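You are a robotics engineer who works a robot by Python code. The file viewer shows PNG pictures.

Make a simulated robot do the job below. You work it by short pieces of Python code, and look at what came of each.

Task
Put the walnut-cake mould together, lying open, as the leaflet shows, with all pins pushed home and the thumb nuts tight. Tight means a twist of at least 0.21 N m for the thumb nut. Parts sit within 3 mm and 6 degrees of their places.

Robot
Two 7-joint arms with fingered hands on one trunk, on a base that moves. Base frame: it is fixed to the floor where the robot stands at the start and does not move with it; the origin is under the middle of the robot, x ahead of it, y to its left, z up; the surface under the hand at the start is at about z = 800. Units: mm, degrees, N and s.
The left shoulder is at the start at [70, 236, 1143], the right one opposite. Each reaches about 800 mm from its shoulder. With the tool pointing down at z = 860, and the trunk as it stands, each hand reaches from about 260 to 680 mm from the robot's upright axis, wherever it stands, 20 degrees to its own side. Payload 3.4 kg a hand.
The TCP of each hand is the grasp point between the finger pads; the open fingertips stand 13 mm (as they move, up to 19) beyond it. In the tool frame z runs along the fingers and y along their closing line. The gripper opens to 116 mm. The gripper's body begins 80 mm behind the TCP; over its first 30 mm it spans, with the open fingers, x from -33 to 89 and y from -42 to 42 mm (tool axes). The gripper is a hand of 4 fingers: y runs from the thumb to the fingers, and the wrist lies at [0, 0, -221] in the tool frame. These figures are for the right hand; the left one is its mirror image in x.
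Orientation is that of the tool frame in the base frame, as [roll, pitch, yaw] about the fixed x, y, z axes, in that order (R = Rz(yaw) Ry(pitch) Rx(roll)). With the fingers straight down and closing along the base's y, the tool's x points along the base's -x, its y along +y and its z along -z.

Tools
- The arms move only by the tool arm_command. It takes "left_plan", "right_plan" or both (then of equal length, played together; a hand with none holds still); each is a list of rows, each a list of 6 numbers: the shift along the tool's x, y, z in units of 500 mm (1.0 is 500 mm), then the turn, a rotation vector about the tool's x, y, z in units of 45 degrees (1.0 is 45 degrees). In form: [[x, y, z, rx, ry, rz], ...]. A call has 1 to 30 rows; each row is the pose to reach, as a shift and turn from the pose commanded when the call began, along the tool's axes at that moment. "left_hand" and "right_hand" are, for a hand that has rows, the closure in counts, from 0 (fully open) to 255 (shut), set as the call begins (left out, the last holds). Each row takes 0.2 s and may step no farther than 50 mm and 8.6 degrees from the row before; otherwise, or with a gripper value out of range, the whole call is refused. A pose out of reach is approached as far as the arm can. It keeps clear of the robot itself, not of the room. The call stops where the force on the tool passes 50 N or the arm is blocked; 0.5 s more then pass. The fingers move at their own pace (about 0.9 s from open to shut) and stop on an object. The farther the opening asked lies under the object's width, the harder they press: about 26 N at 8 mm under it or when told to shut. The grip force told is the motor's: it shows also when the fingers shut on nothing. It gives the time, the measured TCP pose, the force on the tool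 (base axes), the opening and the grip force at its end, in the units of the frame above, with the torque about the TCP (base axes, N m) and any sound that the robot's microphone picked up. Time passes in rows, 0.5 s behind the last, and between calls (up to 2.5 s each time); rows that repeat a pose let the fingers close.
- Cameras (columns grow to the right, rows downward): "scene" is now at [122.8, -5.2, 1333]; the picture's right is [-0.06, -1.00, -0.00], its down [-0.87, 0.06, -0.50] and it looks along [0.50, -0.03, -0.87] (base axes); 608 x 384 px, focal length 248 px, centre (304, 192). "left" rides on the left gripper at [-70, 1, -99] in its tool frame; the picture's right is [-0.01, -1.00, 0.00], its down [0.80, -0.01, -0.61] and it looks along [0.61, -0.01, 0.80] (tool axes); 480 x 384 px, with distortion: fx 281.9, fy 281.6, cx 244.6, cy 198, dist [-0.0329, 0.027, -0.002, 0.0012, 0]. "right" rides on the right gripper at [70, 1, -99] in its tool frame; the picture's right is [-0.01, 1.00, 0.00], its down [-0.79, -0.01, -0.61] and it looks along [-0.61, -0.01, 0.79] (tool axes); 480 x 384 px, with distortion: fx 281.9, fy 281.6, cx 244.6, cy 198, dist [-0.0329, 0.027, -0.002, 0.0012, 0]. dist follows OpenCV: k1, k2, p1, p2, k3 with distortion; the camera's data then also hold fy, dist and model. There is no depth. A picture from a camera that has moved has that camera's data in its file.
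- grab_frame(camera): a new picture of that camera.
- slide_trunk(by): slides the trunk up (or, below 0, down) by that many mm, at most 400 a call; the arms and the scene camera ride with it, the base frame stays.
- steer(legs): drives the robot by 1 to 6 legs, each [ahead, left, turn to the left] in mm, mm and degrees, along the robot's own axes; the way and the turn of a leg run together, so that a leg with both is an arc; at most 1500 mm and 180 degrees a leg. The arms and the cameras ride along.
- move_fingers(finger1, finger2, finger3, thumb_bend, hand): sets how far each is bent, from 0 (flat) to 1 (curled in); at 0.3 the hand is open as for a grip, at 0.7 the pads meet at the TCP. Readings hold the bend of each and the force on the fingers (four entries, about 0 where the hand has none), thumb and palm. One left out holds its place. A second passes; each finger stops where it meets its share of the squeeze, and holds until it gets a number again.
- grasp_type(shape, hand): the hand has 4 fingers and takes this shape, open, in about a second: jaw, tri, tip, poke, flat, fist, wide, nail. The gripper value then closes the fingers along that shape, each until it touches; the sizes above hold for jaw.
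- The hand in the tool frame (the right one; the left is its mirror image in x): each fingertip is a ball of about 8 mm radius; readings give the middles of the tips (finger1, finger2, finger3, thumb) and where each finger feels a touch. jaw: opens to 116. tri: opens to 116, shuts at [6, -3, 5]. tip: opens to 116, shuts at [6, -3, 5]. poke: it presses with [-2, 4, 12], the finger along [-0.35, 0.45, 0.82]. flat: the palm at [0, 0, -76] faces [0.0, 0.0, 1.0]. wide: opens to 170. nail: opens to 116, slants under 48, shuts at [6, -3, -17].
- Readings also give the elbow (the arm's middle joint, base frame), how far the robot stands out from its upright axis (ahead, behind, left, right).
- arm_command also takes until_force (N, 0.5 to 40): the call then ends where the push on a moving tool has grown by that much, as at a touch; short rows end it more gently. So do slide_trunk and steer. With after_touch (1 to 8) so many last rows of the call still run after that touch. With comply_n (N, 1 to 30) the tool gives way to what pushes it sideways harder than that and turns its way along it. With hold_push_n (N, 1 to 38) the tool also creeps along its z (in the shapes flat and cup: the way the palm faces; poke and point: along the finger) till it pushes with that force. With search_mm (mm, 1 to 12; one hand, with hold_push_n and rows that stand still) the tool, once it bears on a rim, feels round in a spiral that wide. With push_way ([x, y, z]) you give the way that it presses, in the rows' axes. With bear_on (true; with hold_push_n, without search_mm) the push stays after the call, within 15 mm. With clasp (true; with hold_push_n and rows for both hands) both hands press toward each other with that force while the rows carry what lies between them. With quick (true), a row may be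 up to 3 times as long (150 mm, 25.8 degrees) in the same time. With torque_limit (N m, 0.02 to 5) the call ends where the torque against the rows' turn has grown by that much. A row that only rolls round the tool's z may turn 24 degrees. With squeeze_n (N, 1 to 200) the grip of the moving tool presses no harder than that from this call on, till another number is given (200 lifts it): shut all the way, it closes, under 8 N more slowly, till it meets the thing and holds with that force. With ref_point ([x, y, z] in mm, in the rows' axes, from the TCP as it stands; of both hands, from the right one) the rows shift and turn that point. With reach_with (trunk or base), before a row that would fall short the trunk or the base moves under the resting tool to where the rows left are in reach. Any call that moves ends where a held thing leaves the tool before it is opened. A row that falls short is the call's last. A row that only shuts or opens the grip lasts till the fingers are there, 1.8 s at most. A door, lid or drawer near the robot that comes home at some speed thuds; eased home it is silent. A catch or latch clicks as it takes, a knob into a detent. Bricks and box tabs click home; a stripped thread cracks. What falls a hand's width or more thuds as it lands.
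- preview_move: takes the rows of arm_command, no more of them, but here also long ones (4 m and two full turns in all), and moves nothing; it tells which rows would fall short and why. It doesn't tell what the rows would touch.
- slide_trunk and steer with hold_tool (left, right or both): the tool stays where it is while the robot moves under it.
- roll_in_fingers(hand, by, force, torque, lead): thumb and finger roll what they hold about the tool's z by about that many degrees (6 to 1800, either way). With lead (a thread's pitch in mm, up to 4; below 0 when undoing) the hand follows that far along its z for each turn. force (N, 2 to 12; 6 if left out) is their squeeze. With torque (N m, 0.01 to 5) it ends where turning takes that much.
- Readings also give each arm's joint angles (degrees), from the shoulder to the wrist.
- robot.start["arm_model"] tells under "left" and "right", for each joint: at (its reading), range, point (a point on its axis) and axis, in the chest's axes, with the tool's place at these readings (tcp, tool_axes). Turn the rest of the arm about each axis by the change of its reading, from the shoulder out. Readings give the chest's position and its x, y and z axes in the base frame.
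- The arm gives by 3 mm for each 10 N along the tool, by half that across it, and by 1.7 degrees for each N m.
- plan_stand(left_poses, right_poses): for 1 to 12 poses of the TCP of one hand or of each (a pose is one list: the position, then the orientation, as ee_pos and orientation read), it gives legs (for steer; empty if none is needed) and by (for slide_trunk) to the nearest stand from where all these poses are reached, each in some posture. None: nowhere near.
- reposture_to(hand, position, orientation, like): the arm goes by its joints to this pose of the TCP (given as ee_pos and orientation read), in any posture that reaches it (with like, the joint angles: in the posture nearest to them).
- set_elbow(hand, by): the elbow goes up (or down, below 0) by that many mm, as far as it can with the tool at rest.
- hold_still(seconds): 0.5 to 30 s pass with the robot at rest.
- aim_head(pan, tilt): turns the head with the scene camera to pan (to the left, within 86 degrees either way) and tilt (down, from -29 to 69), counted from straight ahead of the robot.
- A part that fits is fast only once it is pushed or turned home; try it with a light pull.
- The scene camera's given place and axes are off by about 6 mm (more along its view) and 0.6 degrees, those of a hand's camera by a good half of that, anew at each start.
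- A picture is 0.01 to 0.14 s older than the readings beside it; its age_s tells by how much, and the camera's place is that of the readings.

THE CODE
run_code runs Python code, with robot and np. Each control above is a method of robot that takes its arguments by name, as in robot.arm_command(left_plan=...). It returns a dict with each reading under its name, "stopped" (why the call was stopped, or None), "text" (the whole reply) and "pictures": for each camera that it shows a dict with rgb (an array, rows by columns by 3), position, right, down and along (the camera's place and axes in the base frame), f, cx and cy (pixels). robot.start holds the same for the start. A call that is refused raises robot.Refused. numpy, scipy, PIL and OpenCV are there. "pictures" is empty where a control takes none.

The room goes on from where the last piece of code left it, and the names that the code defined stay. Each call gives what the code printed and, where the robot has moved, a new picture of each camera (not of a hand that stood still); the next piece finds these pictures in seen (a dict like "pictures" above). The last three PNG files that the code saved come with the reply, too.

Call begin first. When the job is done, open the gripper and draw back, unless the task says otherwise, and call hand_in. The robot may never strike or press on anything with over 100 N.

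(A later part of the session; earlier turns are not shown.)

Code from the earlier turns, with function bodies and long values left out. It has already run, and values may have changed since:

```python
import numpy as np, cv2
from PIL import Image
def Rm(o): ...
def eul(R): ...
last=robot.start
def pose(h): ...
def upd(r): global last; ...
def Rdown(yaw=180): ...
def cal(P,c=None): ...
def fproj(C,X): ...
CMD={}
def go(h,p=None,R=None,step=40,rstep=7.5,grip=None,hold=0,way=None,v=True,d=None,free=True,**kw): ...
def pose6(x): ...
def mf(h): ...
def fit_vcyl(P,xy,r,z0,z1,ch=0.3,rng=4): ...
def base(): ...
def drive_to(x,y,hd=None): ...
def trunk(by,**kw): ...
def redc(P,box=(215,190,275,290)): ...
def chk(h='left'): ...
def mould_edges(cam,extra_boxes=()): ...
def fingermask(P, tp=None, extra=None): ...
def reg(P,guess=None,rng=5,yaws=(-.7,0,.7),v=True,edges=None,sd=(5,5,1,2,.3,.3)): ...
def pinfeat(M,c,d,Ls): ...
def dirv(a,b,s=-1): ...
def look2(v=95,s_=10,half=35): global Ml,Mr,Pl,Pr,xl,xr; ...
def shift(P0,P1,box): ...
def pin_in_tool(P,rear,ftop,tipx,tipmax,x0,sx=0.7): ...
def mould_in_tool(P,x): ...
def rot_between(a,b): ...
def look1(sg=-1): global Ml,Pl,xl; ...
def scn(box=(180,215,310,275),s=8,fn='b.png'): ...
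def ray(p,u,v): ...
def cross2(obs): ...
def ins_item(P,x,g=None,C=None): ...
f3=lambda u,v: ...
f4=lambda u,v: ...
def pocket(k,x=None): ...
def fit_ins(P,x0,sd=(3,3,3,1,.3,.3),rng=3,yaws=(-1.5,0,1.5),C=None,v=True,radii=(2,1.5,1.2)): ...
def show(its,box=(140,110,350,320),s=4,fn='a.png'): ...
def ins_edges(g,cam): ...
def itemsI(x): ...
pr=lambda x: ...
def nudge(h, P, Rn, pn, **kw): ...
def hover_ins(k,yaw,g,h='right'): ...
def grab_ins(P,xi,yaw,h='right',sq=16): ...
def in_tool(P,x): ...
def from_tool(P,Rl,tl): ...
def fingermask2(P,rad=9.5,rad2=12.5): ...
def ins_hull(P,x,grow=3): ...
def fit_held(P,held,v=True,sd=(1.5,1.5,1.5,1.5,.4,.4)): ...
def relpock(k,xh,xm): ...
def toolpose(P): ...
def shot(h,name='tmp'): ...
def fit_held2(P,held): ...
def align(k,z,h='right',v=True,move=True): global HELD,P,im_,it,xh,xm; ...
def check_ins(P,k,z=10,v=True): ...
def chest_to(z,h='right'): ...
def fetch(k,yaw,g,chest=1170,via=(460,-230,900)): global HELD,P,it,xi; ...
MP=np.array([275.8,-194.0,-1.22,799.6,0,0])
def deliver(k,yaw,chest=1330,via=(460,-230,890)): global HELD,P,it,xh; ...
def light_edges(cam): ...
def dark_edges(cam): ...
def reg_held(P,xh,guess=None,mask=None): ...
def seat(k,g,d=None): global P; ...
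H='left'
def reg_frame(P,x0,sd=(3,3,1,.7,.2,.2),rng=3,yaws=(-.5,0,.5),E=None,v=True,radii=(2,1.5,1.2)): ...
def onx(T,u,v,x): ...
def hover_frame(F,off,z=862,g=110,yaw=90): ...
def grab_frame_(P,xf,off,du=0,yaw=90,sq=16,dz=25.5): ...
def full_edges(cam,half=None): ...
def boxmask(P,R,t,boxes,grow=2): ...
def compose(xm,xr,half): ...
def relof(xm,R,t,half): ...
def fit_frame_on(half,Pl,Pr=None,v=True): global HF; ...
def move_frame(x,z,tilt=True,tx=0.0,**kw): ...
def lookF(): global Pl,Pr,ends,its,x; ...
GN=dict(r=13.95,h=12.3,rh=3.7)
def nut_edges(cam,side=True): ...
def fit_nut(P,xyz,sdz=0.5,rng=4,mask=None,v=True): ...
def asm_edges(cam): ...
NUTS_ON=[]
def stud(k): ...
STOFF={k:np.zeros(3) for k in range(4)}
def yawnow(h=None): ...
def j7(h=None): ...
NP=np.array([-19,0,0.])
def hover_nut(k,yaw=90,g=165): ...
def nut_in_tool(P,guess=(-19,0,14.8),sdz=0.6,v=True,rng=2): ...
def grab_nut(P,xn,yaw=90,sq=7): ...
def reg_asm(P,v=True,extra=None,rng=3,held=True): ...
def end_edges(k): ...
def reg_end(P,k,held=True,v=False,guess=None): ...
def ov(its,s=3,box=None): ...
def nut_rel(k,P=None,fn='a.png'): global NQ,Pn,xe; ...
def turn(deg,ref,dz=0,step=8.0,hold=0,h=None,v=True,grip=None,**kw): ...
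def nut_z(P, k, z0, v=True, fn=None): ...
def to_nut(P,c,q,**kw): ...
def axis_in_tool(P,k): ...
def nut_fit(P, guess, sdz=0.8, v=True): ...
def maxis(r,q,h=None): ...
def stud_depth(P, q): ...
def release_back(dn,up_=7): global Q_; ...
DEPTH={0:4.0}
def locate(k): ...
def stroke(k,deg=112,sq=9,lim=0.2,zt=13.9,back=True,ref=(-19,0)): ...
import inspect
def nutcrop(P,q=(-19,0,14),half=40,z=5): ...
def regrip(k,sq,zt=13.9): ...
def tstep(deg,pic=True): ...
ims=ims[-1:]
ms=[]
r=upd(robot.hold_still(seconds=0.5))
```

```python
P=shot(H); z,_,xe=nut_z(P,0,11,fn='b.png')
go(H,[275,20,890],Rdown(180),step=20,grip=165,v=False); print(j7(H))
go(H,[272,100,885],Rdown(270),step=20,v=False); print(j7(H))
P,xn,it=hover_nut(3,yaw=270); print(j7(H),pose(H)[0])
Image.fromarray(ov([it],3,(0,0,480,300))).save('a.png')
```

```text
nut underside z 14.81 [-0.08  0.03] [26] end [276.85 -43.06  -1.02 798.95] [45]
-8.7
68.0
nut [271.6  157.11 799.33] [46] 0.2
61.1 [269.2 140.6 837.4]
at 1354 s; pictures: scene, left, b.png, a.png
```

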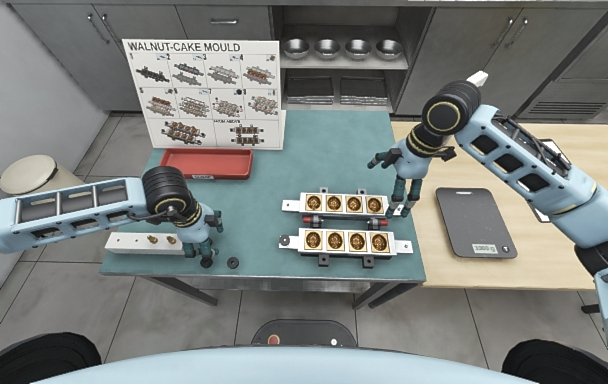

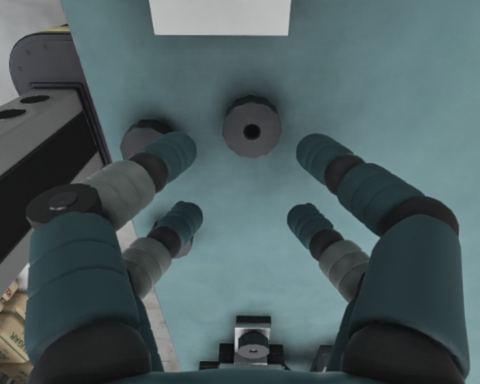

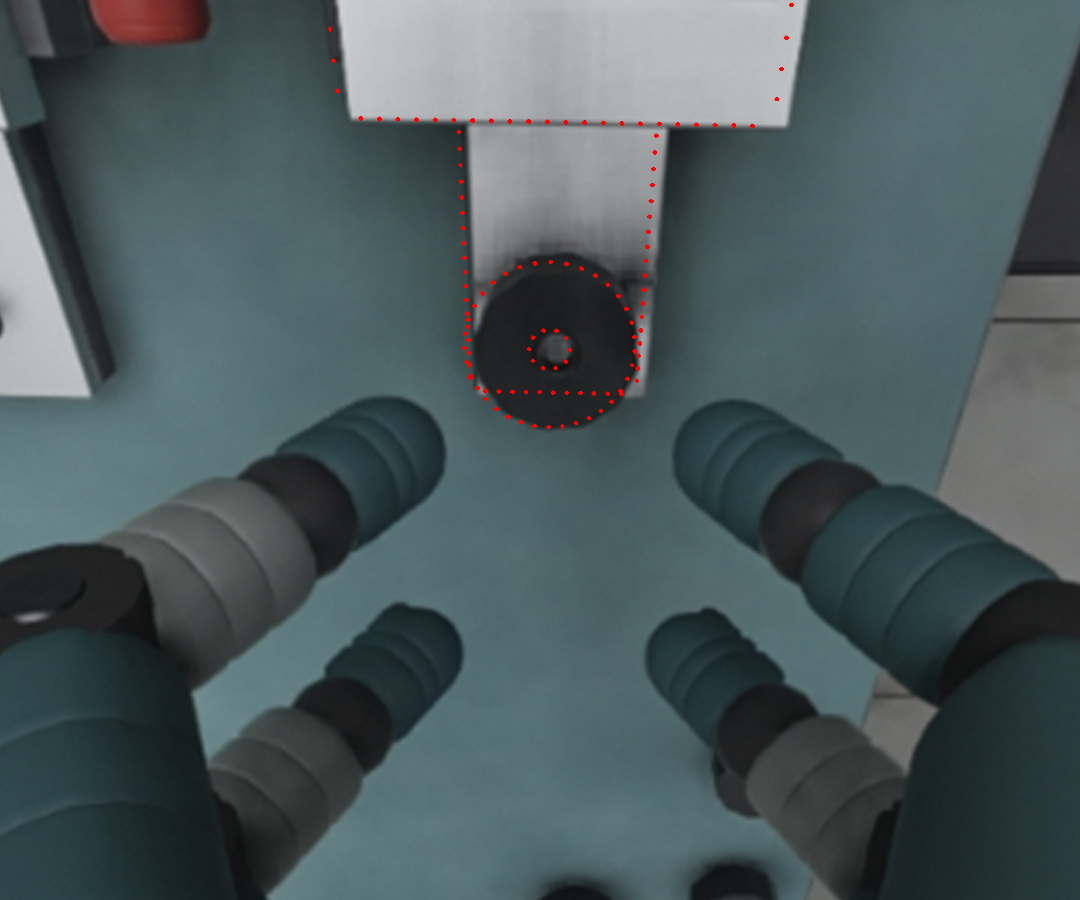

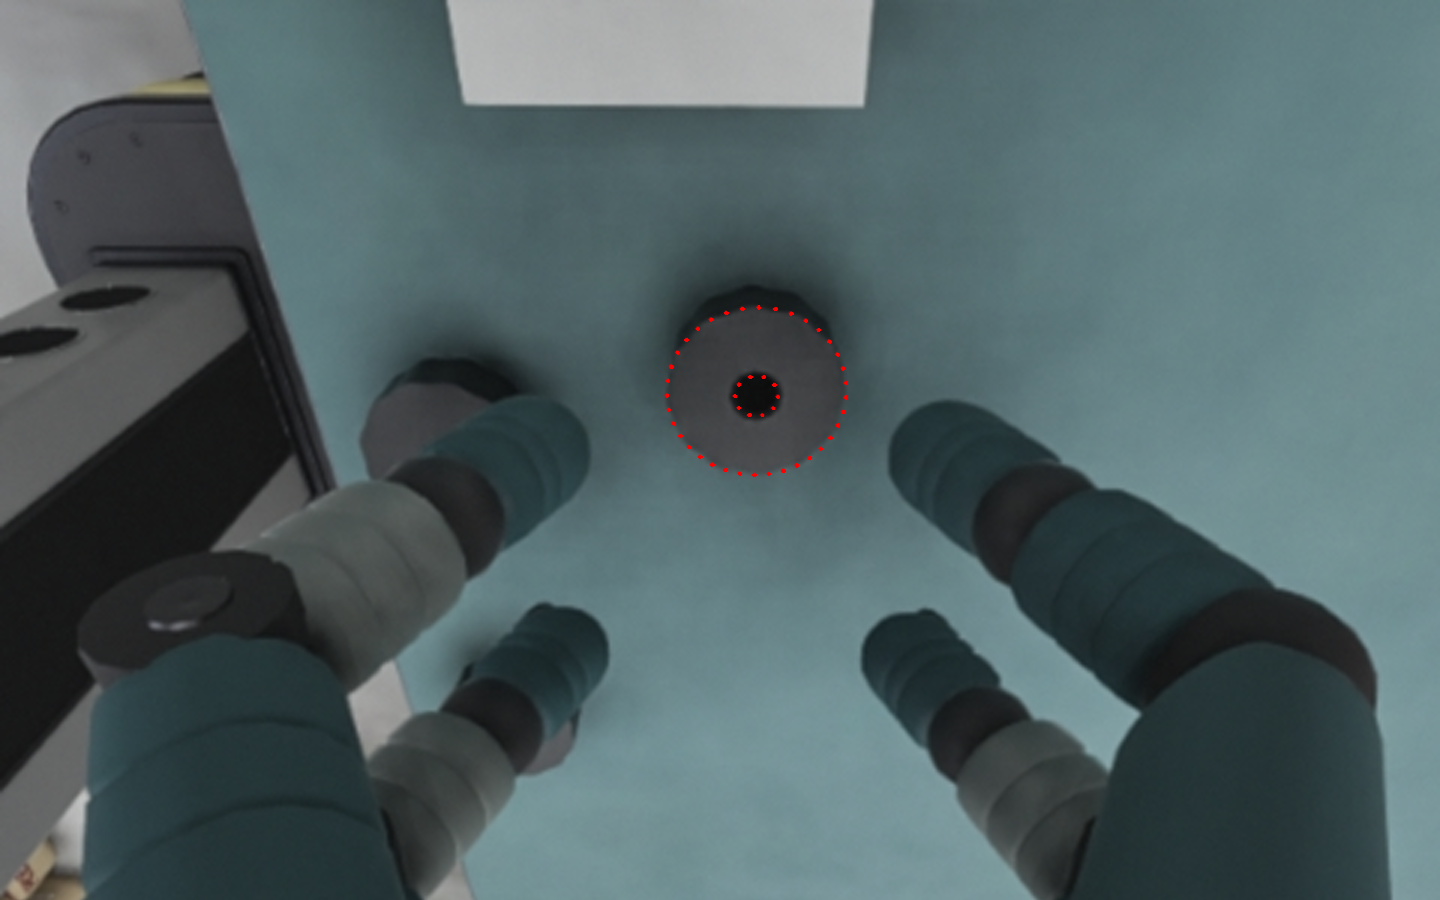

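```python
r=grab_nut(P,xn,yaw=270)
go(H,d=[0,0,12],step=3,free=False,v=False)
go(H,d=[0,0,32],step=8,v=False)
P=shot(H); NQ,it=nut_in_tool(P); print(last[H+'_finger forces'],last[H+'_finger_gap'])
Image.fromarray(ov([it],3,(0,0,480,300))).save('a.png')
```

```text
l t 1358.1 pos [273.4 136.8 813.8] ori [-179.8    0.2  -89.8] F [-0.4, 0.7, 0.5] M [0.01, 0.0, -0.02] gap 41.4 ff 0.0
  >> stopped in row 10 (left hand): force reached
nut in tool [-19.46   0.86  14.84]
l t 1360.9 pos [273.3 136.7 814. ] ori [-179.8    0.2  -89.8] F [0.0, 0.0, 0.3] M [-0.01, -0.01, 0.03] gap 13.5 ff 7.0
  >> left_touch: [[-20.4, 15.1, 4.6], -, -, [-17.9, -11.3, 4.0]]
[5.8, 0.0, 0.0, 0.0, 5.9, 0.1] [[-19.2, 19.8, 4.2], [19.1, 4.2, 4.3], [18.7, -6.9, 3.9], [-18.6, -18.0, 4.4]] [ 0.11 -0.08  0.28]
nut in tool [-19.55   1.54  14.94]
[5.8, 0.0, 0.0, 0.0, 5.9, 0.0] 13.4
at 1363 s; pictures: scene, left, a.png
```

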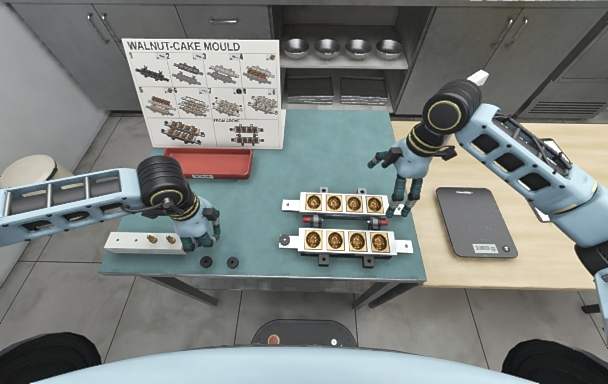

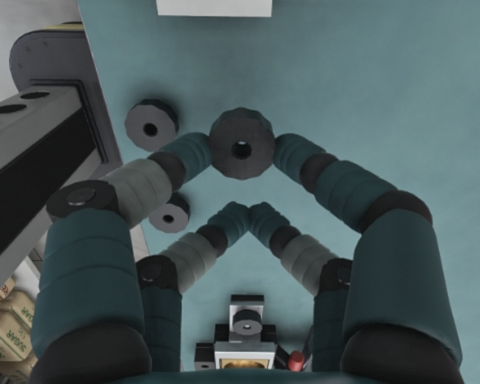

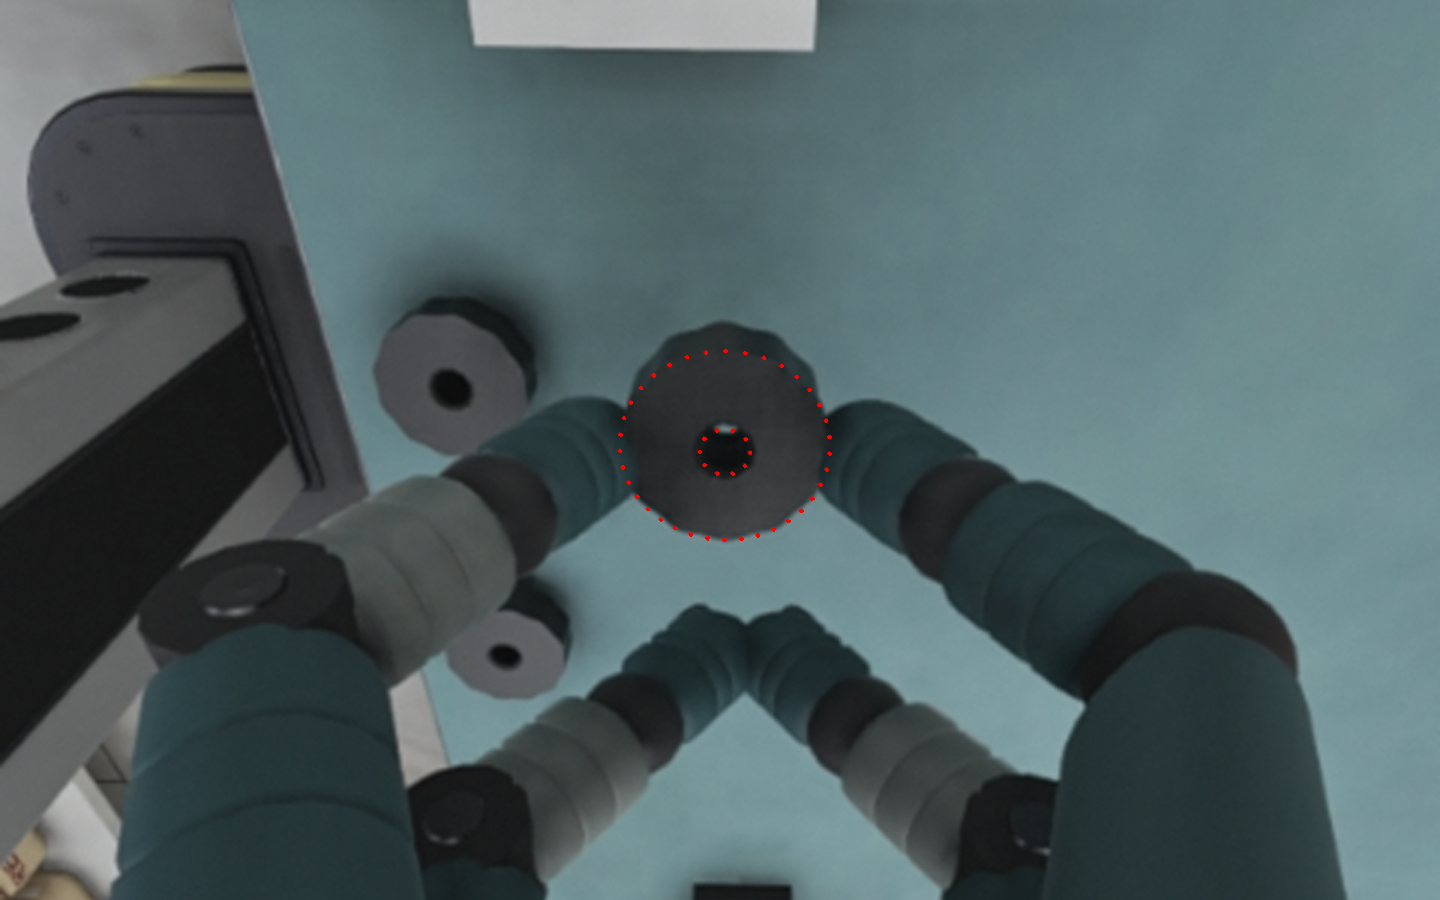

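```python
def stud_w(k,x=None):
    R,t=pose6(MP if x is None else x); return t+R@stud(k)
def approach(k,yaw,back=26,z=857):
    R=Rdown(yaw); s=stud_w(k); c=s-R@NQ+R@[back,0,0]
    go(H,[c[0],c[1],z+8],R,step=14,rstep=5,v=False); go(H,[c[0],c[1],z],R,step=5,hold=2,v=False)
go(H,[330,60,868],Rdown(240),step=14,rstep=5,v=False)
approach(2,203); print(j7(H),pose(H)[0])
P=shot(H); out=reg_asm(P,rng=6); print(out[0]); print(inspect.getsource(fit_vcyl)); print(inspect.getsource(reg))
xe,im_,info=reg_end(P,2,v=True,guess=out[0])
Image.fromarray(ov([im_],3,(0,0,480,300))).save('a.png')
```

```text
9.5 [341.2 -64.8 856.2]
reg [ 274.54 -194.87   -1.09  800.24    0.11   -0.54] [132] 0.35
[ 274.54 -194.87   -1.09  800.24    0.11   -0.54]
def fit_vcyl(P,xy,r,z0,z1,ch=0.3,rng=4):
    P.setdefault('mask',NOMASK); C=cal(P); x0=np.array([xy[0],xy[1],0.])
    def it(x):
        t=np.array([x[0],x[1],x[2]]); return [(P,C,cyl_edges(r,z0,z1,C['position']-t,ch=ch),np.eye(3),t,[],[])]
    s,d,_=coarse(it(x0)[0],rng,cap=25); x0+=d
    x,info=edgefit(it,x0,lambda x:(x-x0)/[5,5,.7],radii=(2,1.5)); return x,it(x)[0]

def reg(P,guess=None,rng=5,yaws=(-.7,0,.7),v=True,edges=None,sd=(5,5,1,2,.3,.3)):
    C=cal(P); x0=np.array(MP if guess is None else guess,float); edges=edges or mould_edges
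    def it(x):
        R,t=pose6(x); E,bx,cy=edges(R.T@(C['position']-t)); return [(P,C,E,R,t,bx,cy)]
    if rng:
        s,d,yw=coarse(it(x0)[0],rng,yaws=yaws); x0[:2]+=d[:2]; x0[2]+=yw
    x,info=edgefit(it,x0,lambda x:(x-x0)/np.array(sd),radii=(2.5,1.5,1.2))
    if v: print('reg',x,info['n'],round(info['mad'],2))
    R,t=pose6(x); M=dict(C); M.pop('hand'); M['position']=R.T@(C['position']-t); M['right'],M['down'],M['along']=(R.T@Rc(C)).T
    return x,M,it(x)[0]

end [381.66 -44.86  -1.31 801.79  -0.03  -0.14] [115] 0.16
at 1369 s; pictures: scene, left, a.png
```

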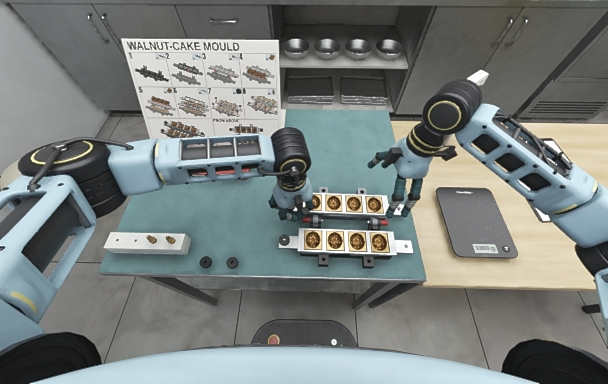

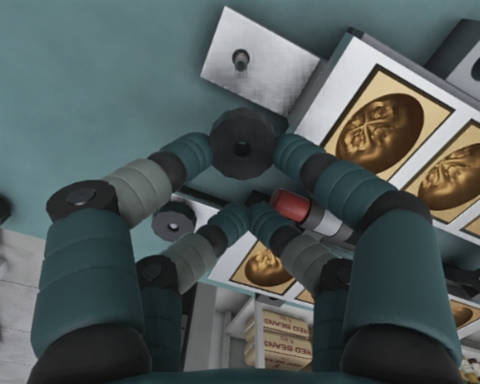

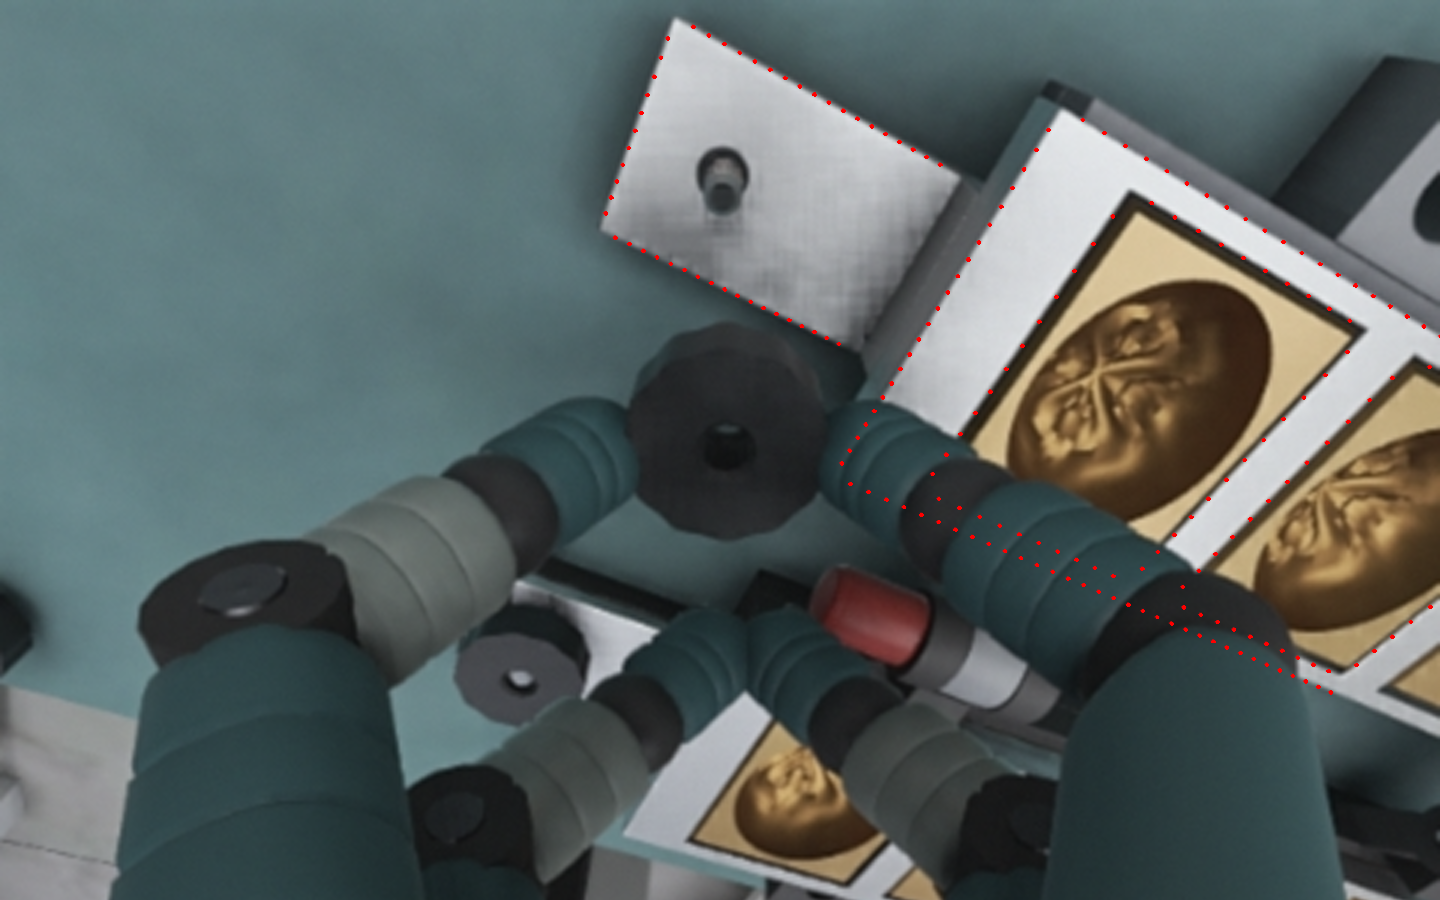

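```python
MP=np.array([274.54,-194.87,-1.15,799.8,0,0])
def stud_check(P,xe,fn='a.png'):
    R,t=pose6(xe); C=cal(P); a=np.linspace(0,2*np.pi,24,endpoint=False)
    pts=np.vstack([np.c_[r_*np.cos(a),r_*np.sin(a),np.full(24,z_)] for r_,z_ in ((2.3,22),(4.2,9.65))])
    uv=fproj(C,pts@R.T+t); c=fproj(C,(t+R@[0,0,16])[None])[0]; z=16; h=24
    x0,y0=int(c[0])-h,int(c[1])-h
    im=cv2.resize(P['rgb'][max(y0,0):y0+2*h,x0:x0+2*h],None,fx=z,fy=z,interpolation=cv2.INTER_CUBIC)
    for u_,v_ in uv: cv2.circle(im,(int((u_-x0+.5)*z),int((v_-max(y0,0)+.5)*z)),2,(255,0,0),-1)
    Image.fromarray(im).save(fn)
stud_check(P,xe)
R,t=pose6(xe); print(t)
```

```text
[381.66 -44.86 801.79]
at 1369 s; pictures: a.png
```

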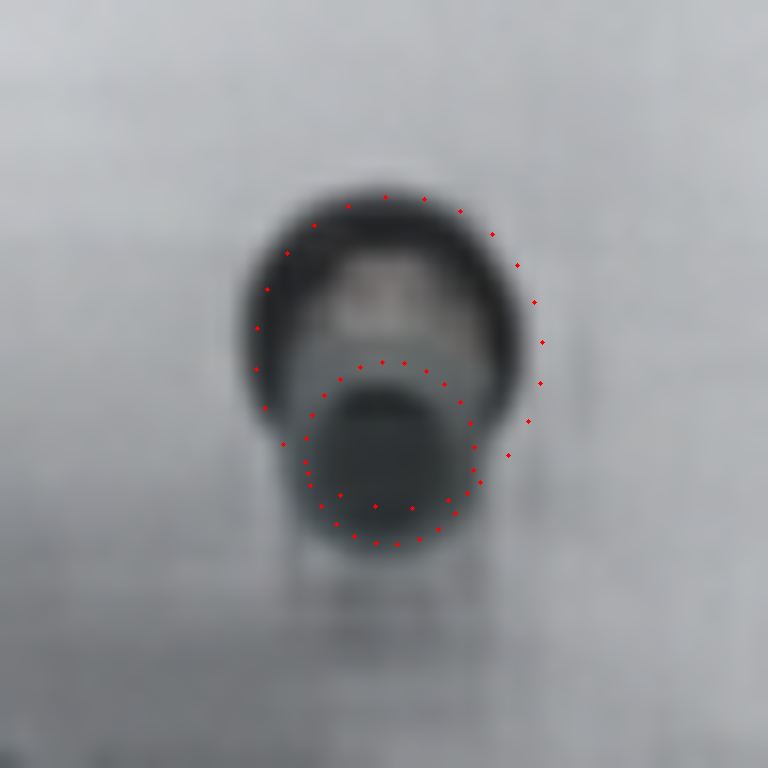

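```python
def centre_over(k,P,xe,gap=3.5,tol=0.4,n=4):
    R,t=pose6(xe); top=t+R@[0,0,22]; Rt=Rdown(eul(CMD[H][1])[2])
    c=top-Rt@NQ
    nudge(H,P,Rt,[c[0],c[1],c[2]+gap+8],step=6,v=False); go(H,d=[0,0,-8],step=2.5,hold=2,until_force=2,v=False)
    for i in range(n):
        d=nut_rel(k)
        if np.linalg.norm(d[:2])<tol: break
        go(H,d=[-d[0],-d[1],0],step=1,hold=3,v=False,free=False)
    return d
d=centre_over(2,P,xe); print(pose(H)[0],eul(pose(H)[1]),Pn['ori'])
```

```text
nut [-19.76   1.36  14.86] rel to stud top [ 0.17 -0.37  3.34] end [381.92 -45.44  -1.24 800.62   0.07  -0.1 ] [81] 0.13
nut [-19.82   1.33  14.77] rel to stud top [ 0.27 -0.4   3.48] end [381.91 -45.44  -1.23 800.65   0.07  -0.09] [82] 0.14
nut [-19.79   1.34  14.72] rel to stud top [-0.72  0.31  3.14] end [382.16 -45.56  -1.3  802.05  -0.02  -0.04] [82] 0.16
nut [-19.88   1.36  14.66] rel to stud top [ 0.31 -0.18  3.49] end [382.54 -45.65  -1.33 801.01   0.05  -0.11] [81] 0.14
[364.7 -54.1 842.2] [-179.7   -0.2 -157.4] [-179.85   -0.02 -157.36]
at 1374 s; pictures: scene, left, a.png
```

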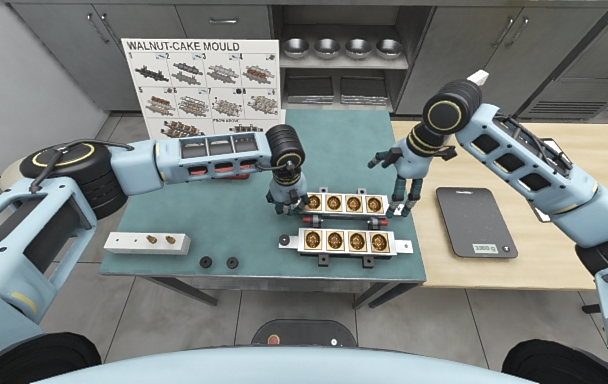

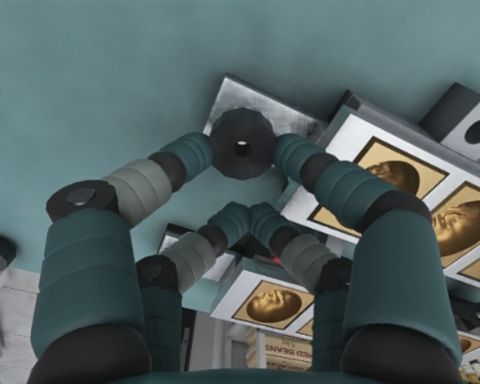

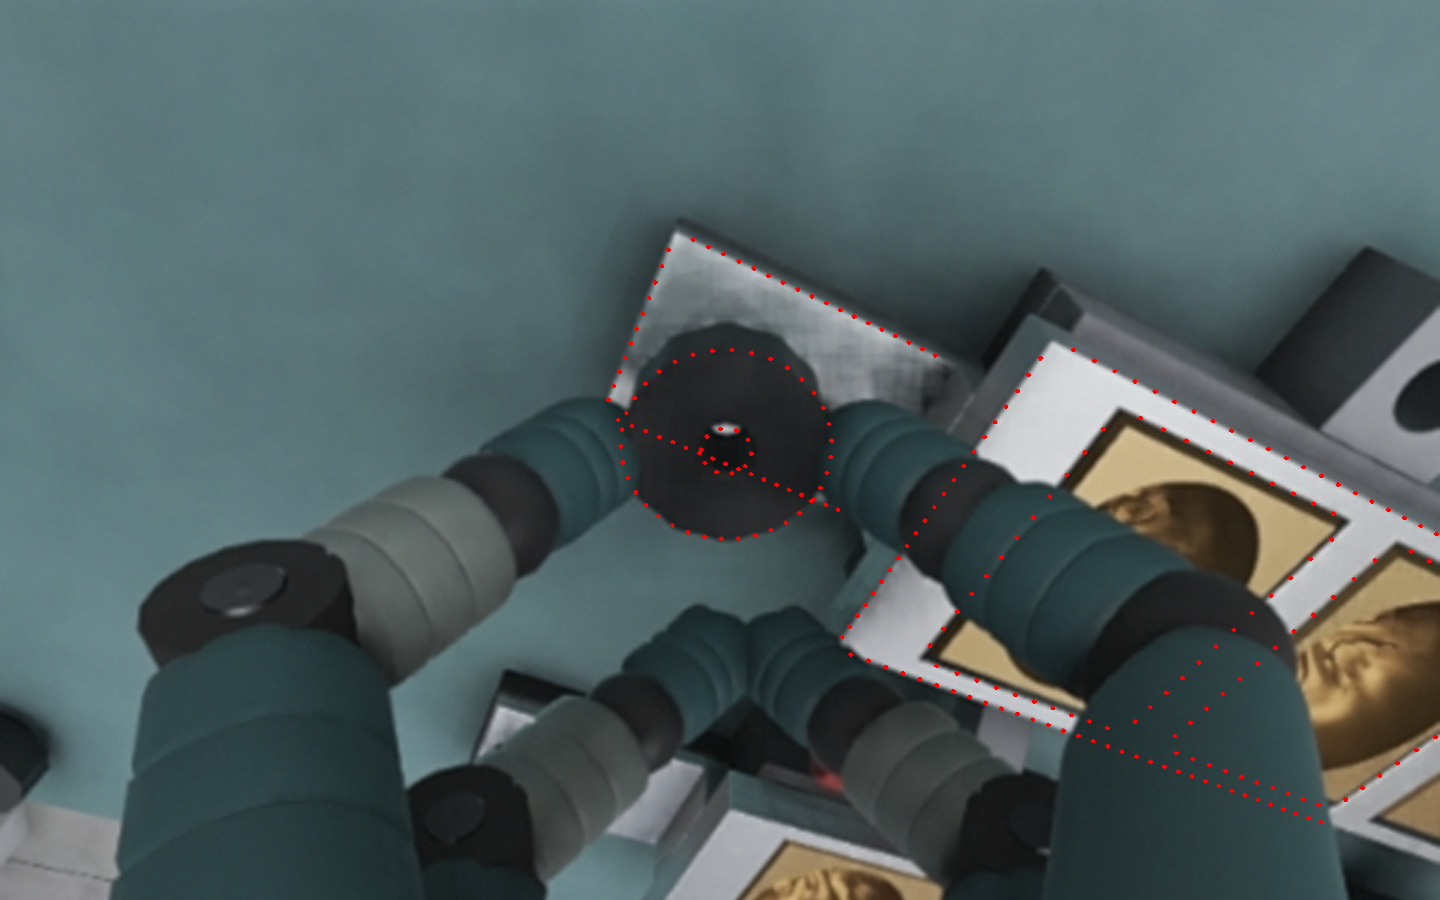

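```python
r=go(H,d=[0,0,-13],step=0.8,until_force=1.5,free=False)
d=nut_rel(2); r=upd(robot.hold_still(seconds=0.5)); print(mf(H),r[H+'_finger forces'])
```

```text
l t 1376.8 pos [364.5 -52.6 836.5] ori [-179.7   -0.2 -157.4] F [-0.6, -0.4, -1.5] M [-0.05, 0.01, -0.02] gap 12.8 ff 5.2
  >> left_touch: [[-18.8, 13.7, 3.8], -, -, [-18.3, -12.7, 4.4]]
  >> stopped in row 9 (left hand): force reached
nut [-19.99   0.67  14.61] rel to stud top [ 0.59  0.14 -1.06] end [382.27 -44.28  -1.32 801.27   0.04  -0.08] [68] 0.15
[ 0.1   0.18 -0.51] [4.8, 0.0, 0.0, 0.0, 4.8, 0.0]
at 1377 s; pictures: scene, left, a.png
```

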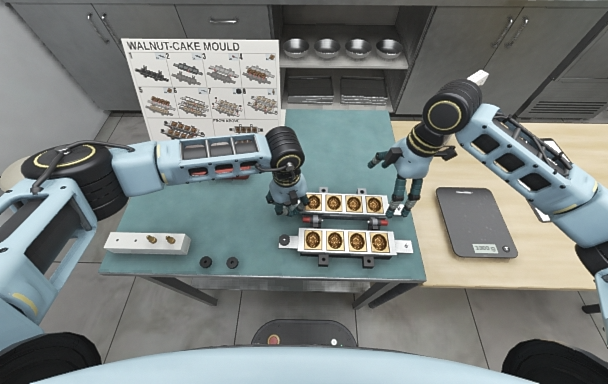

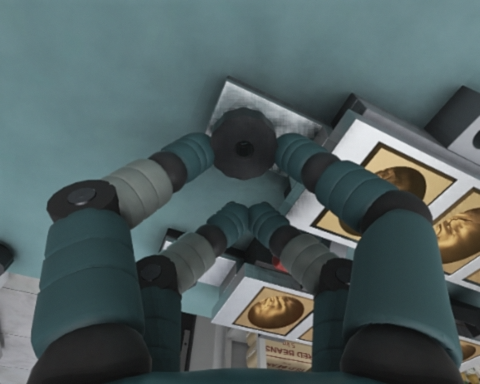

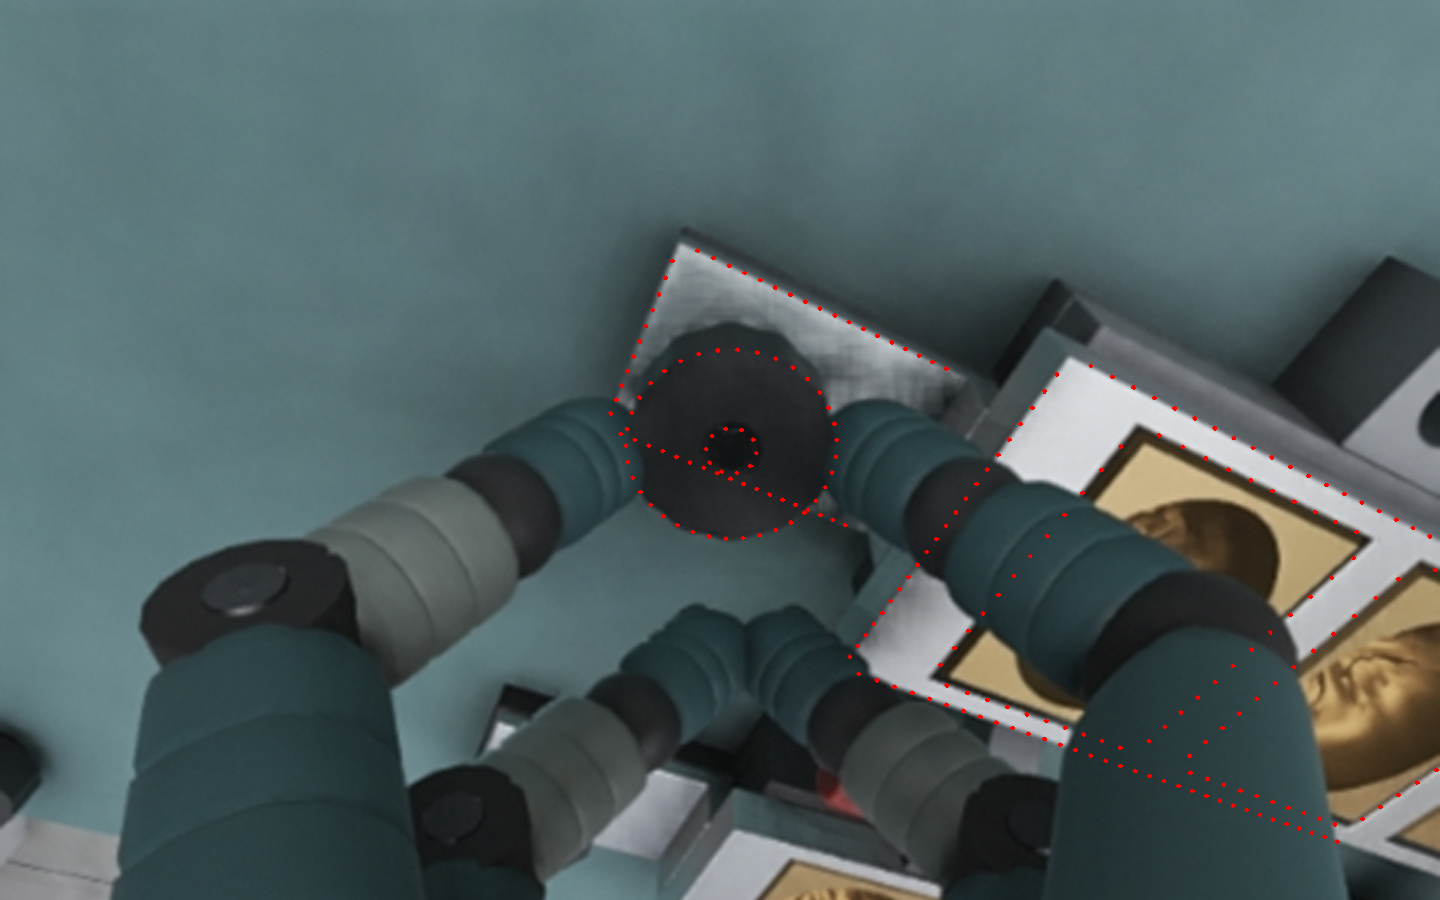

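```python
r=go(H,d=[-0.3,0,-8],step=0.7,until_force=2.0,free=False)
d=nut_rel(2); r=upd(robot.hold_still(seconds=0.5)); print(mf(H),r[H+'_finger forces'])
```

```text
l t 1379.1 pos [363.9 -52.7 835. ] ori [-179.7   -0.3 -157.4] F [-0.1, 1.1, 0.0] M [-0.01, 0.04, -0.02] gap 12.8 ff 4.9
  >> left_touch: [[-18.6, 13.5, 4.0], -, -, [-18.8, -13.1, 4.7]]
  >> stopped in row 6 (left hand): force reached
nut [-20.03   0.69  14.57] rel to stud top [ 0.5   1.11 -3.03] end [382.16 -46.94  -1.24 800.55   0.01  -0.05] [66] 0.14
[-0.23  0.35 -0.18] [4.8, 0.0, 0.0, 0.0, 4.6, 0.1]
at 1380 s; pictures: scene, a.png
```

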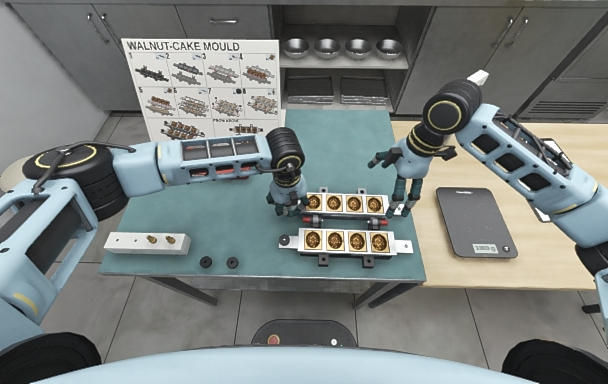

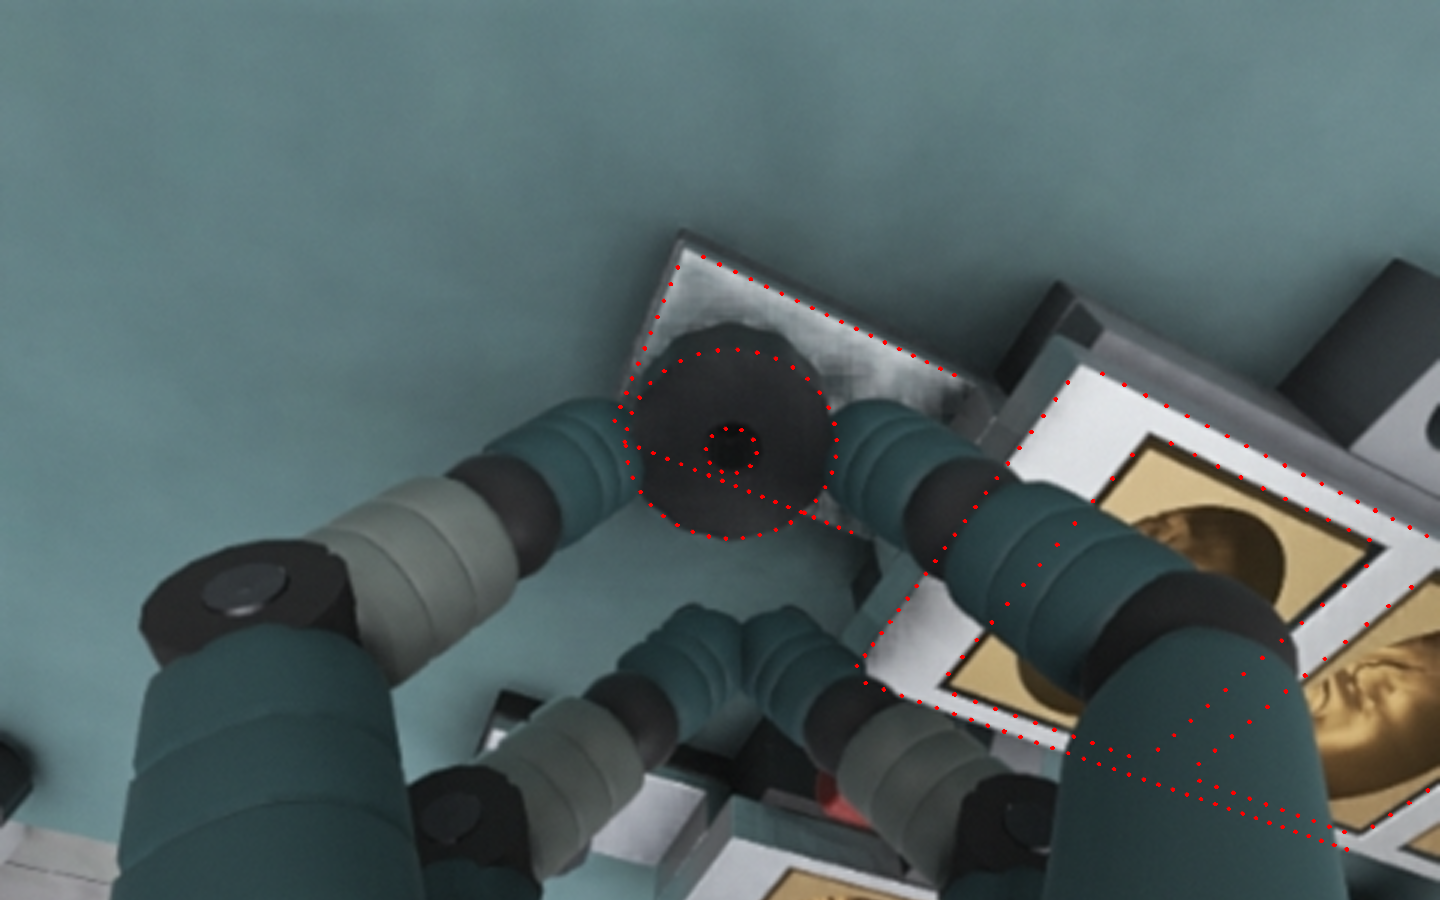

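```python
z0=pose(H)[0][2]
r=turn(176,NQ,hold=3,hold_push_n=2,torque_limit=0.12); print('dz',pose(H)[0][2]-z0, yawnow())
d=nut_rel(2); print(stud_depth(Pn,NQ))
```

```text
l t 1384.6 pos [399.7 -32.4 829.1] ori [179.8   0.2  32.3] F [-2.7, 3.2, 1.6] M [0.03, 0.06, 0.0] gap 13.1 ff 7.0
  >> left_touch: [[-19.4, 12.8, 4.0], -, -, [-17.8, -12.8, 5.4]]
  >> left hand out of reach, approached as far as the arm can: row 22 (row 22: joint 7 at its end (1 is at the shoulder); short by 2.0 mm and 6.0 degrees)
   j7 -172.7 mean None [5.3, 0.0, 0.0, 0.0, 8.3, 0.1]
dz -6.0 32.3
nut [-18.6   -0.16  14.58] rel to stud top [-0.1   1.72 -7.39] end [382.32 -46.47  -0.77 799.97  -0.05   0.04] [69] 0.16
4.962298022149927
at 1385 s; pictures: scene, left, a.png
```

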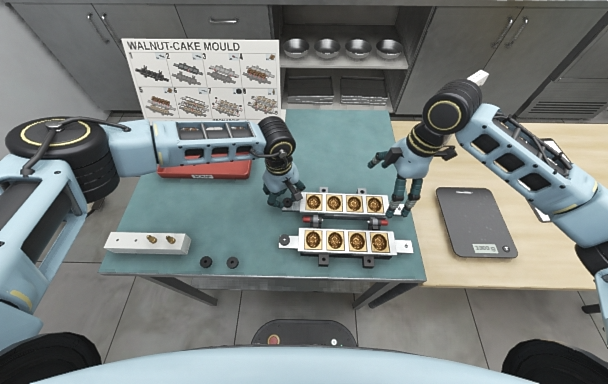

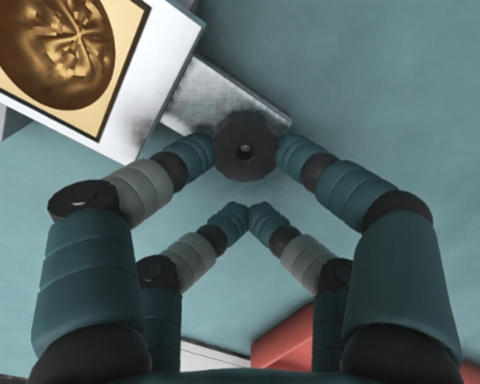

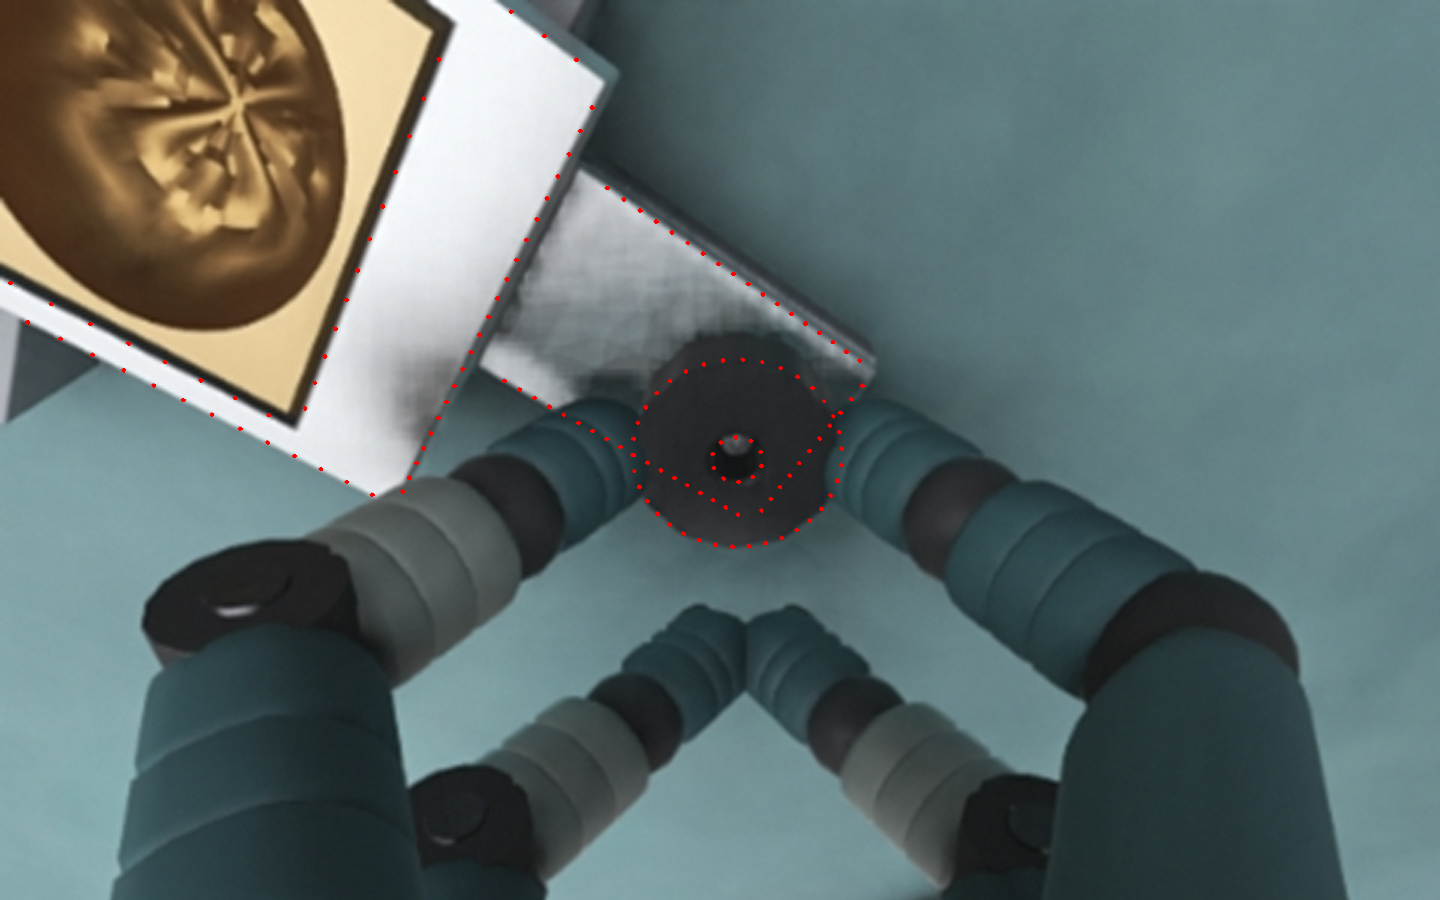

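```python
def axis_in_tool(P,k):
    global MP
    xe,im_,info=reg_end(P,k,held=True); R,t=pose6(xe)
    if info['n'][0]>50 and info['mad']<0.25: MP=MP.copy(); MP[:2]+=0.6*(t[:2]-stud_w(k)[:2])
    else: print('  (weak end fit',info['n'],round(info['mad'],2),')')
    return Rm(P['ori']).T@(t+R@[0,0,9.65]-P['tcp']),xe
DEPTH[2]=4.7; ims=[]
release_back(112); print(yawnow(),pose(H)[0],j7(H))
for i in range(3):
    s=stroke(2,deg=106)
    if s!='ok': break
Image.fromarray(np.hstack(ims)).save('a.png'); print(MP,yawnow())
```

```text
144.6 [368.6 -33.3 836.6] -54.5
q [-16.74  -0.88  21.22] axis [-18.18  -1.98] depth 5.16 turned 106 z 829.8 F0 [ 0.12 -0.68 -0.19] F1 [ 2.3   0.42 -0.41] Max 0.042  
q [-20.14  -0.6   21.12] axis [-21.41  -1.64] depth 5.71 turned 106 z 828.3 F0 [-0.05 -0.02 -0.23] F1 [ 2.38 -1.4  -0.05] Max 0.047  
q [-17.49   0.37  22.32] axis [-18.85  -0.67] depth 4.36 turned 106 z 827.4 F0 [ 0.09 -0.26 -0.23] F1 [ 5.2   1.95 -1.38] Max 0.033  
[ 275.02 -196.02   -1.15  799.8     0.      0.  ] 144.5
at 1426 s; pictures: scene, left, a.png
```

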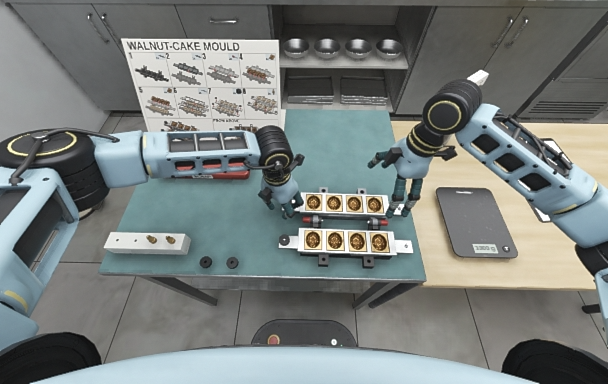

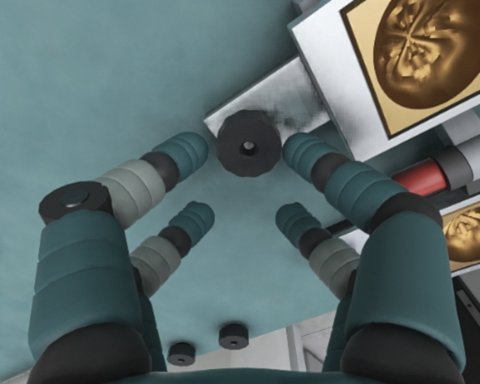

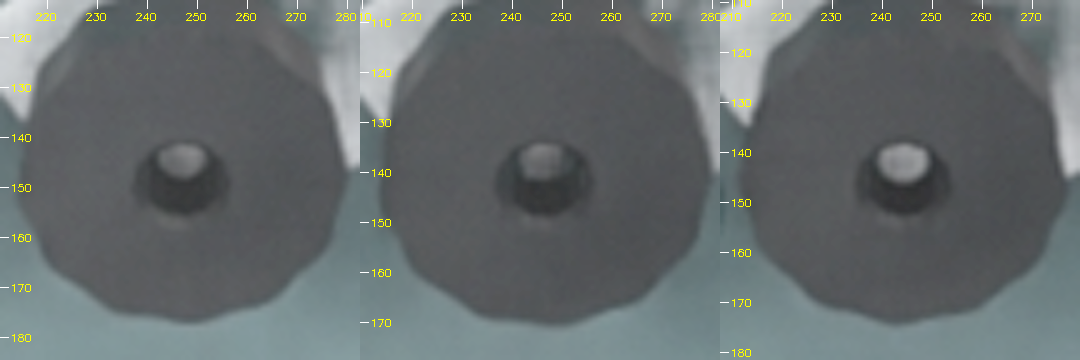

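```python
ims=[]; REF=(-19.8,0.3)
for i in range(4):
    s=stroke(2,deg=106,ref=REF)
    if s!='ok': break
Image.fromarray(np.hstack(ims)).save('a.png'); print(MP,yawnow())
```

```text
q [-17.02  -1.45  20.86] axis [-18.42  -2.37] depth 3.65 turned 106 z 827.9 F0 [-0.17 -0.67  0.01] F1 [3.21 1.58 0.1 ] Max 0.070  
q [-19.09  -1.55  20.59] axis [-20.56  -2.63] depth 4.46 turned 106 z 828.3 F0 [-0.2   0.1   0.01] F1 [-0.15  0.79  0.3 ] Max 0.035  
q [-17.64  -1.03  22.1 ] axis [-19.13  -2.11] depth 3.88 turned 106 z 825.8 F0 [ 0.15  0.15 -0.08] F1 [ 3.53  2.41 -0.11] Max 0.054  
q [-17.36  -2.99  21.6 ] axis [-19.17  -3.83] depth 2.73 turned 106 z 826.0 F0 [-0.24 -0.41 -0.17] F1 [ 1.82 -0.58  0.14] Max 0.011  
[ 272.32 -195.1    -1.15  799.8     0.      0.  ] 144.0
at 1475 s; pictures: scene, a.png
```

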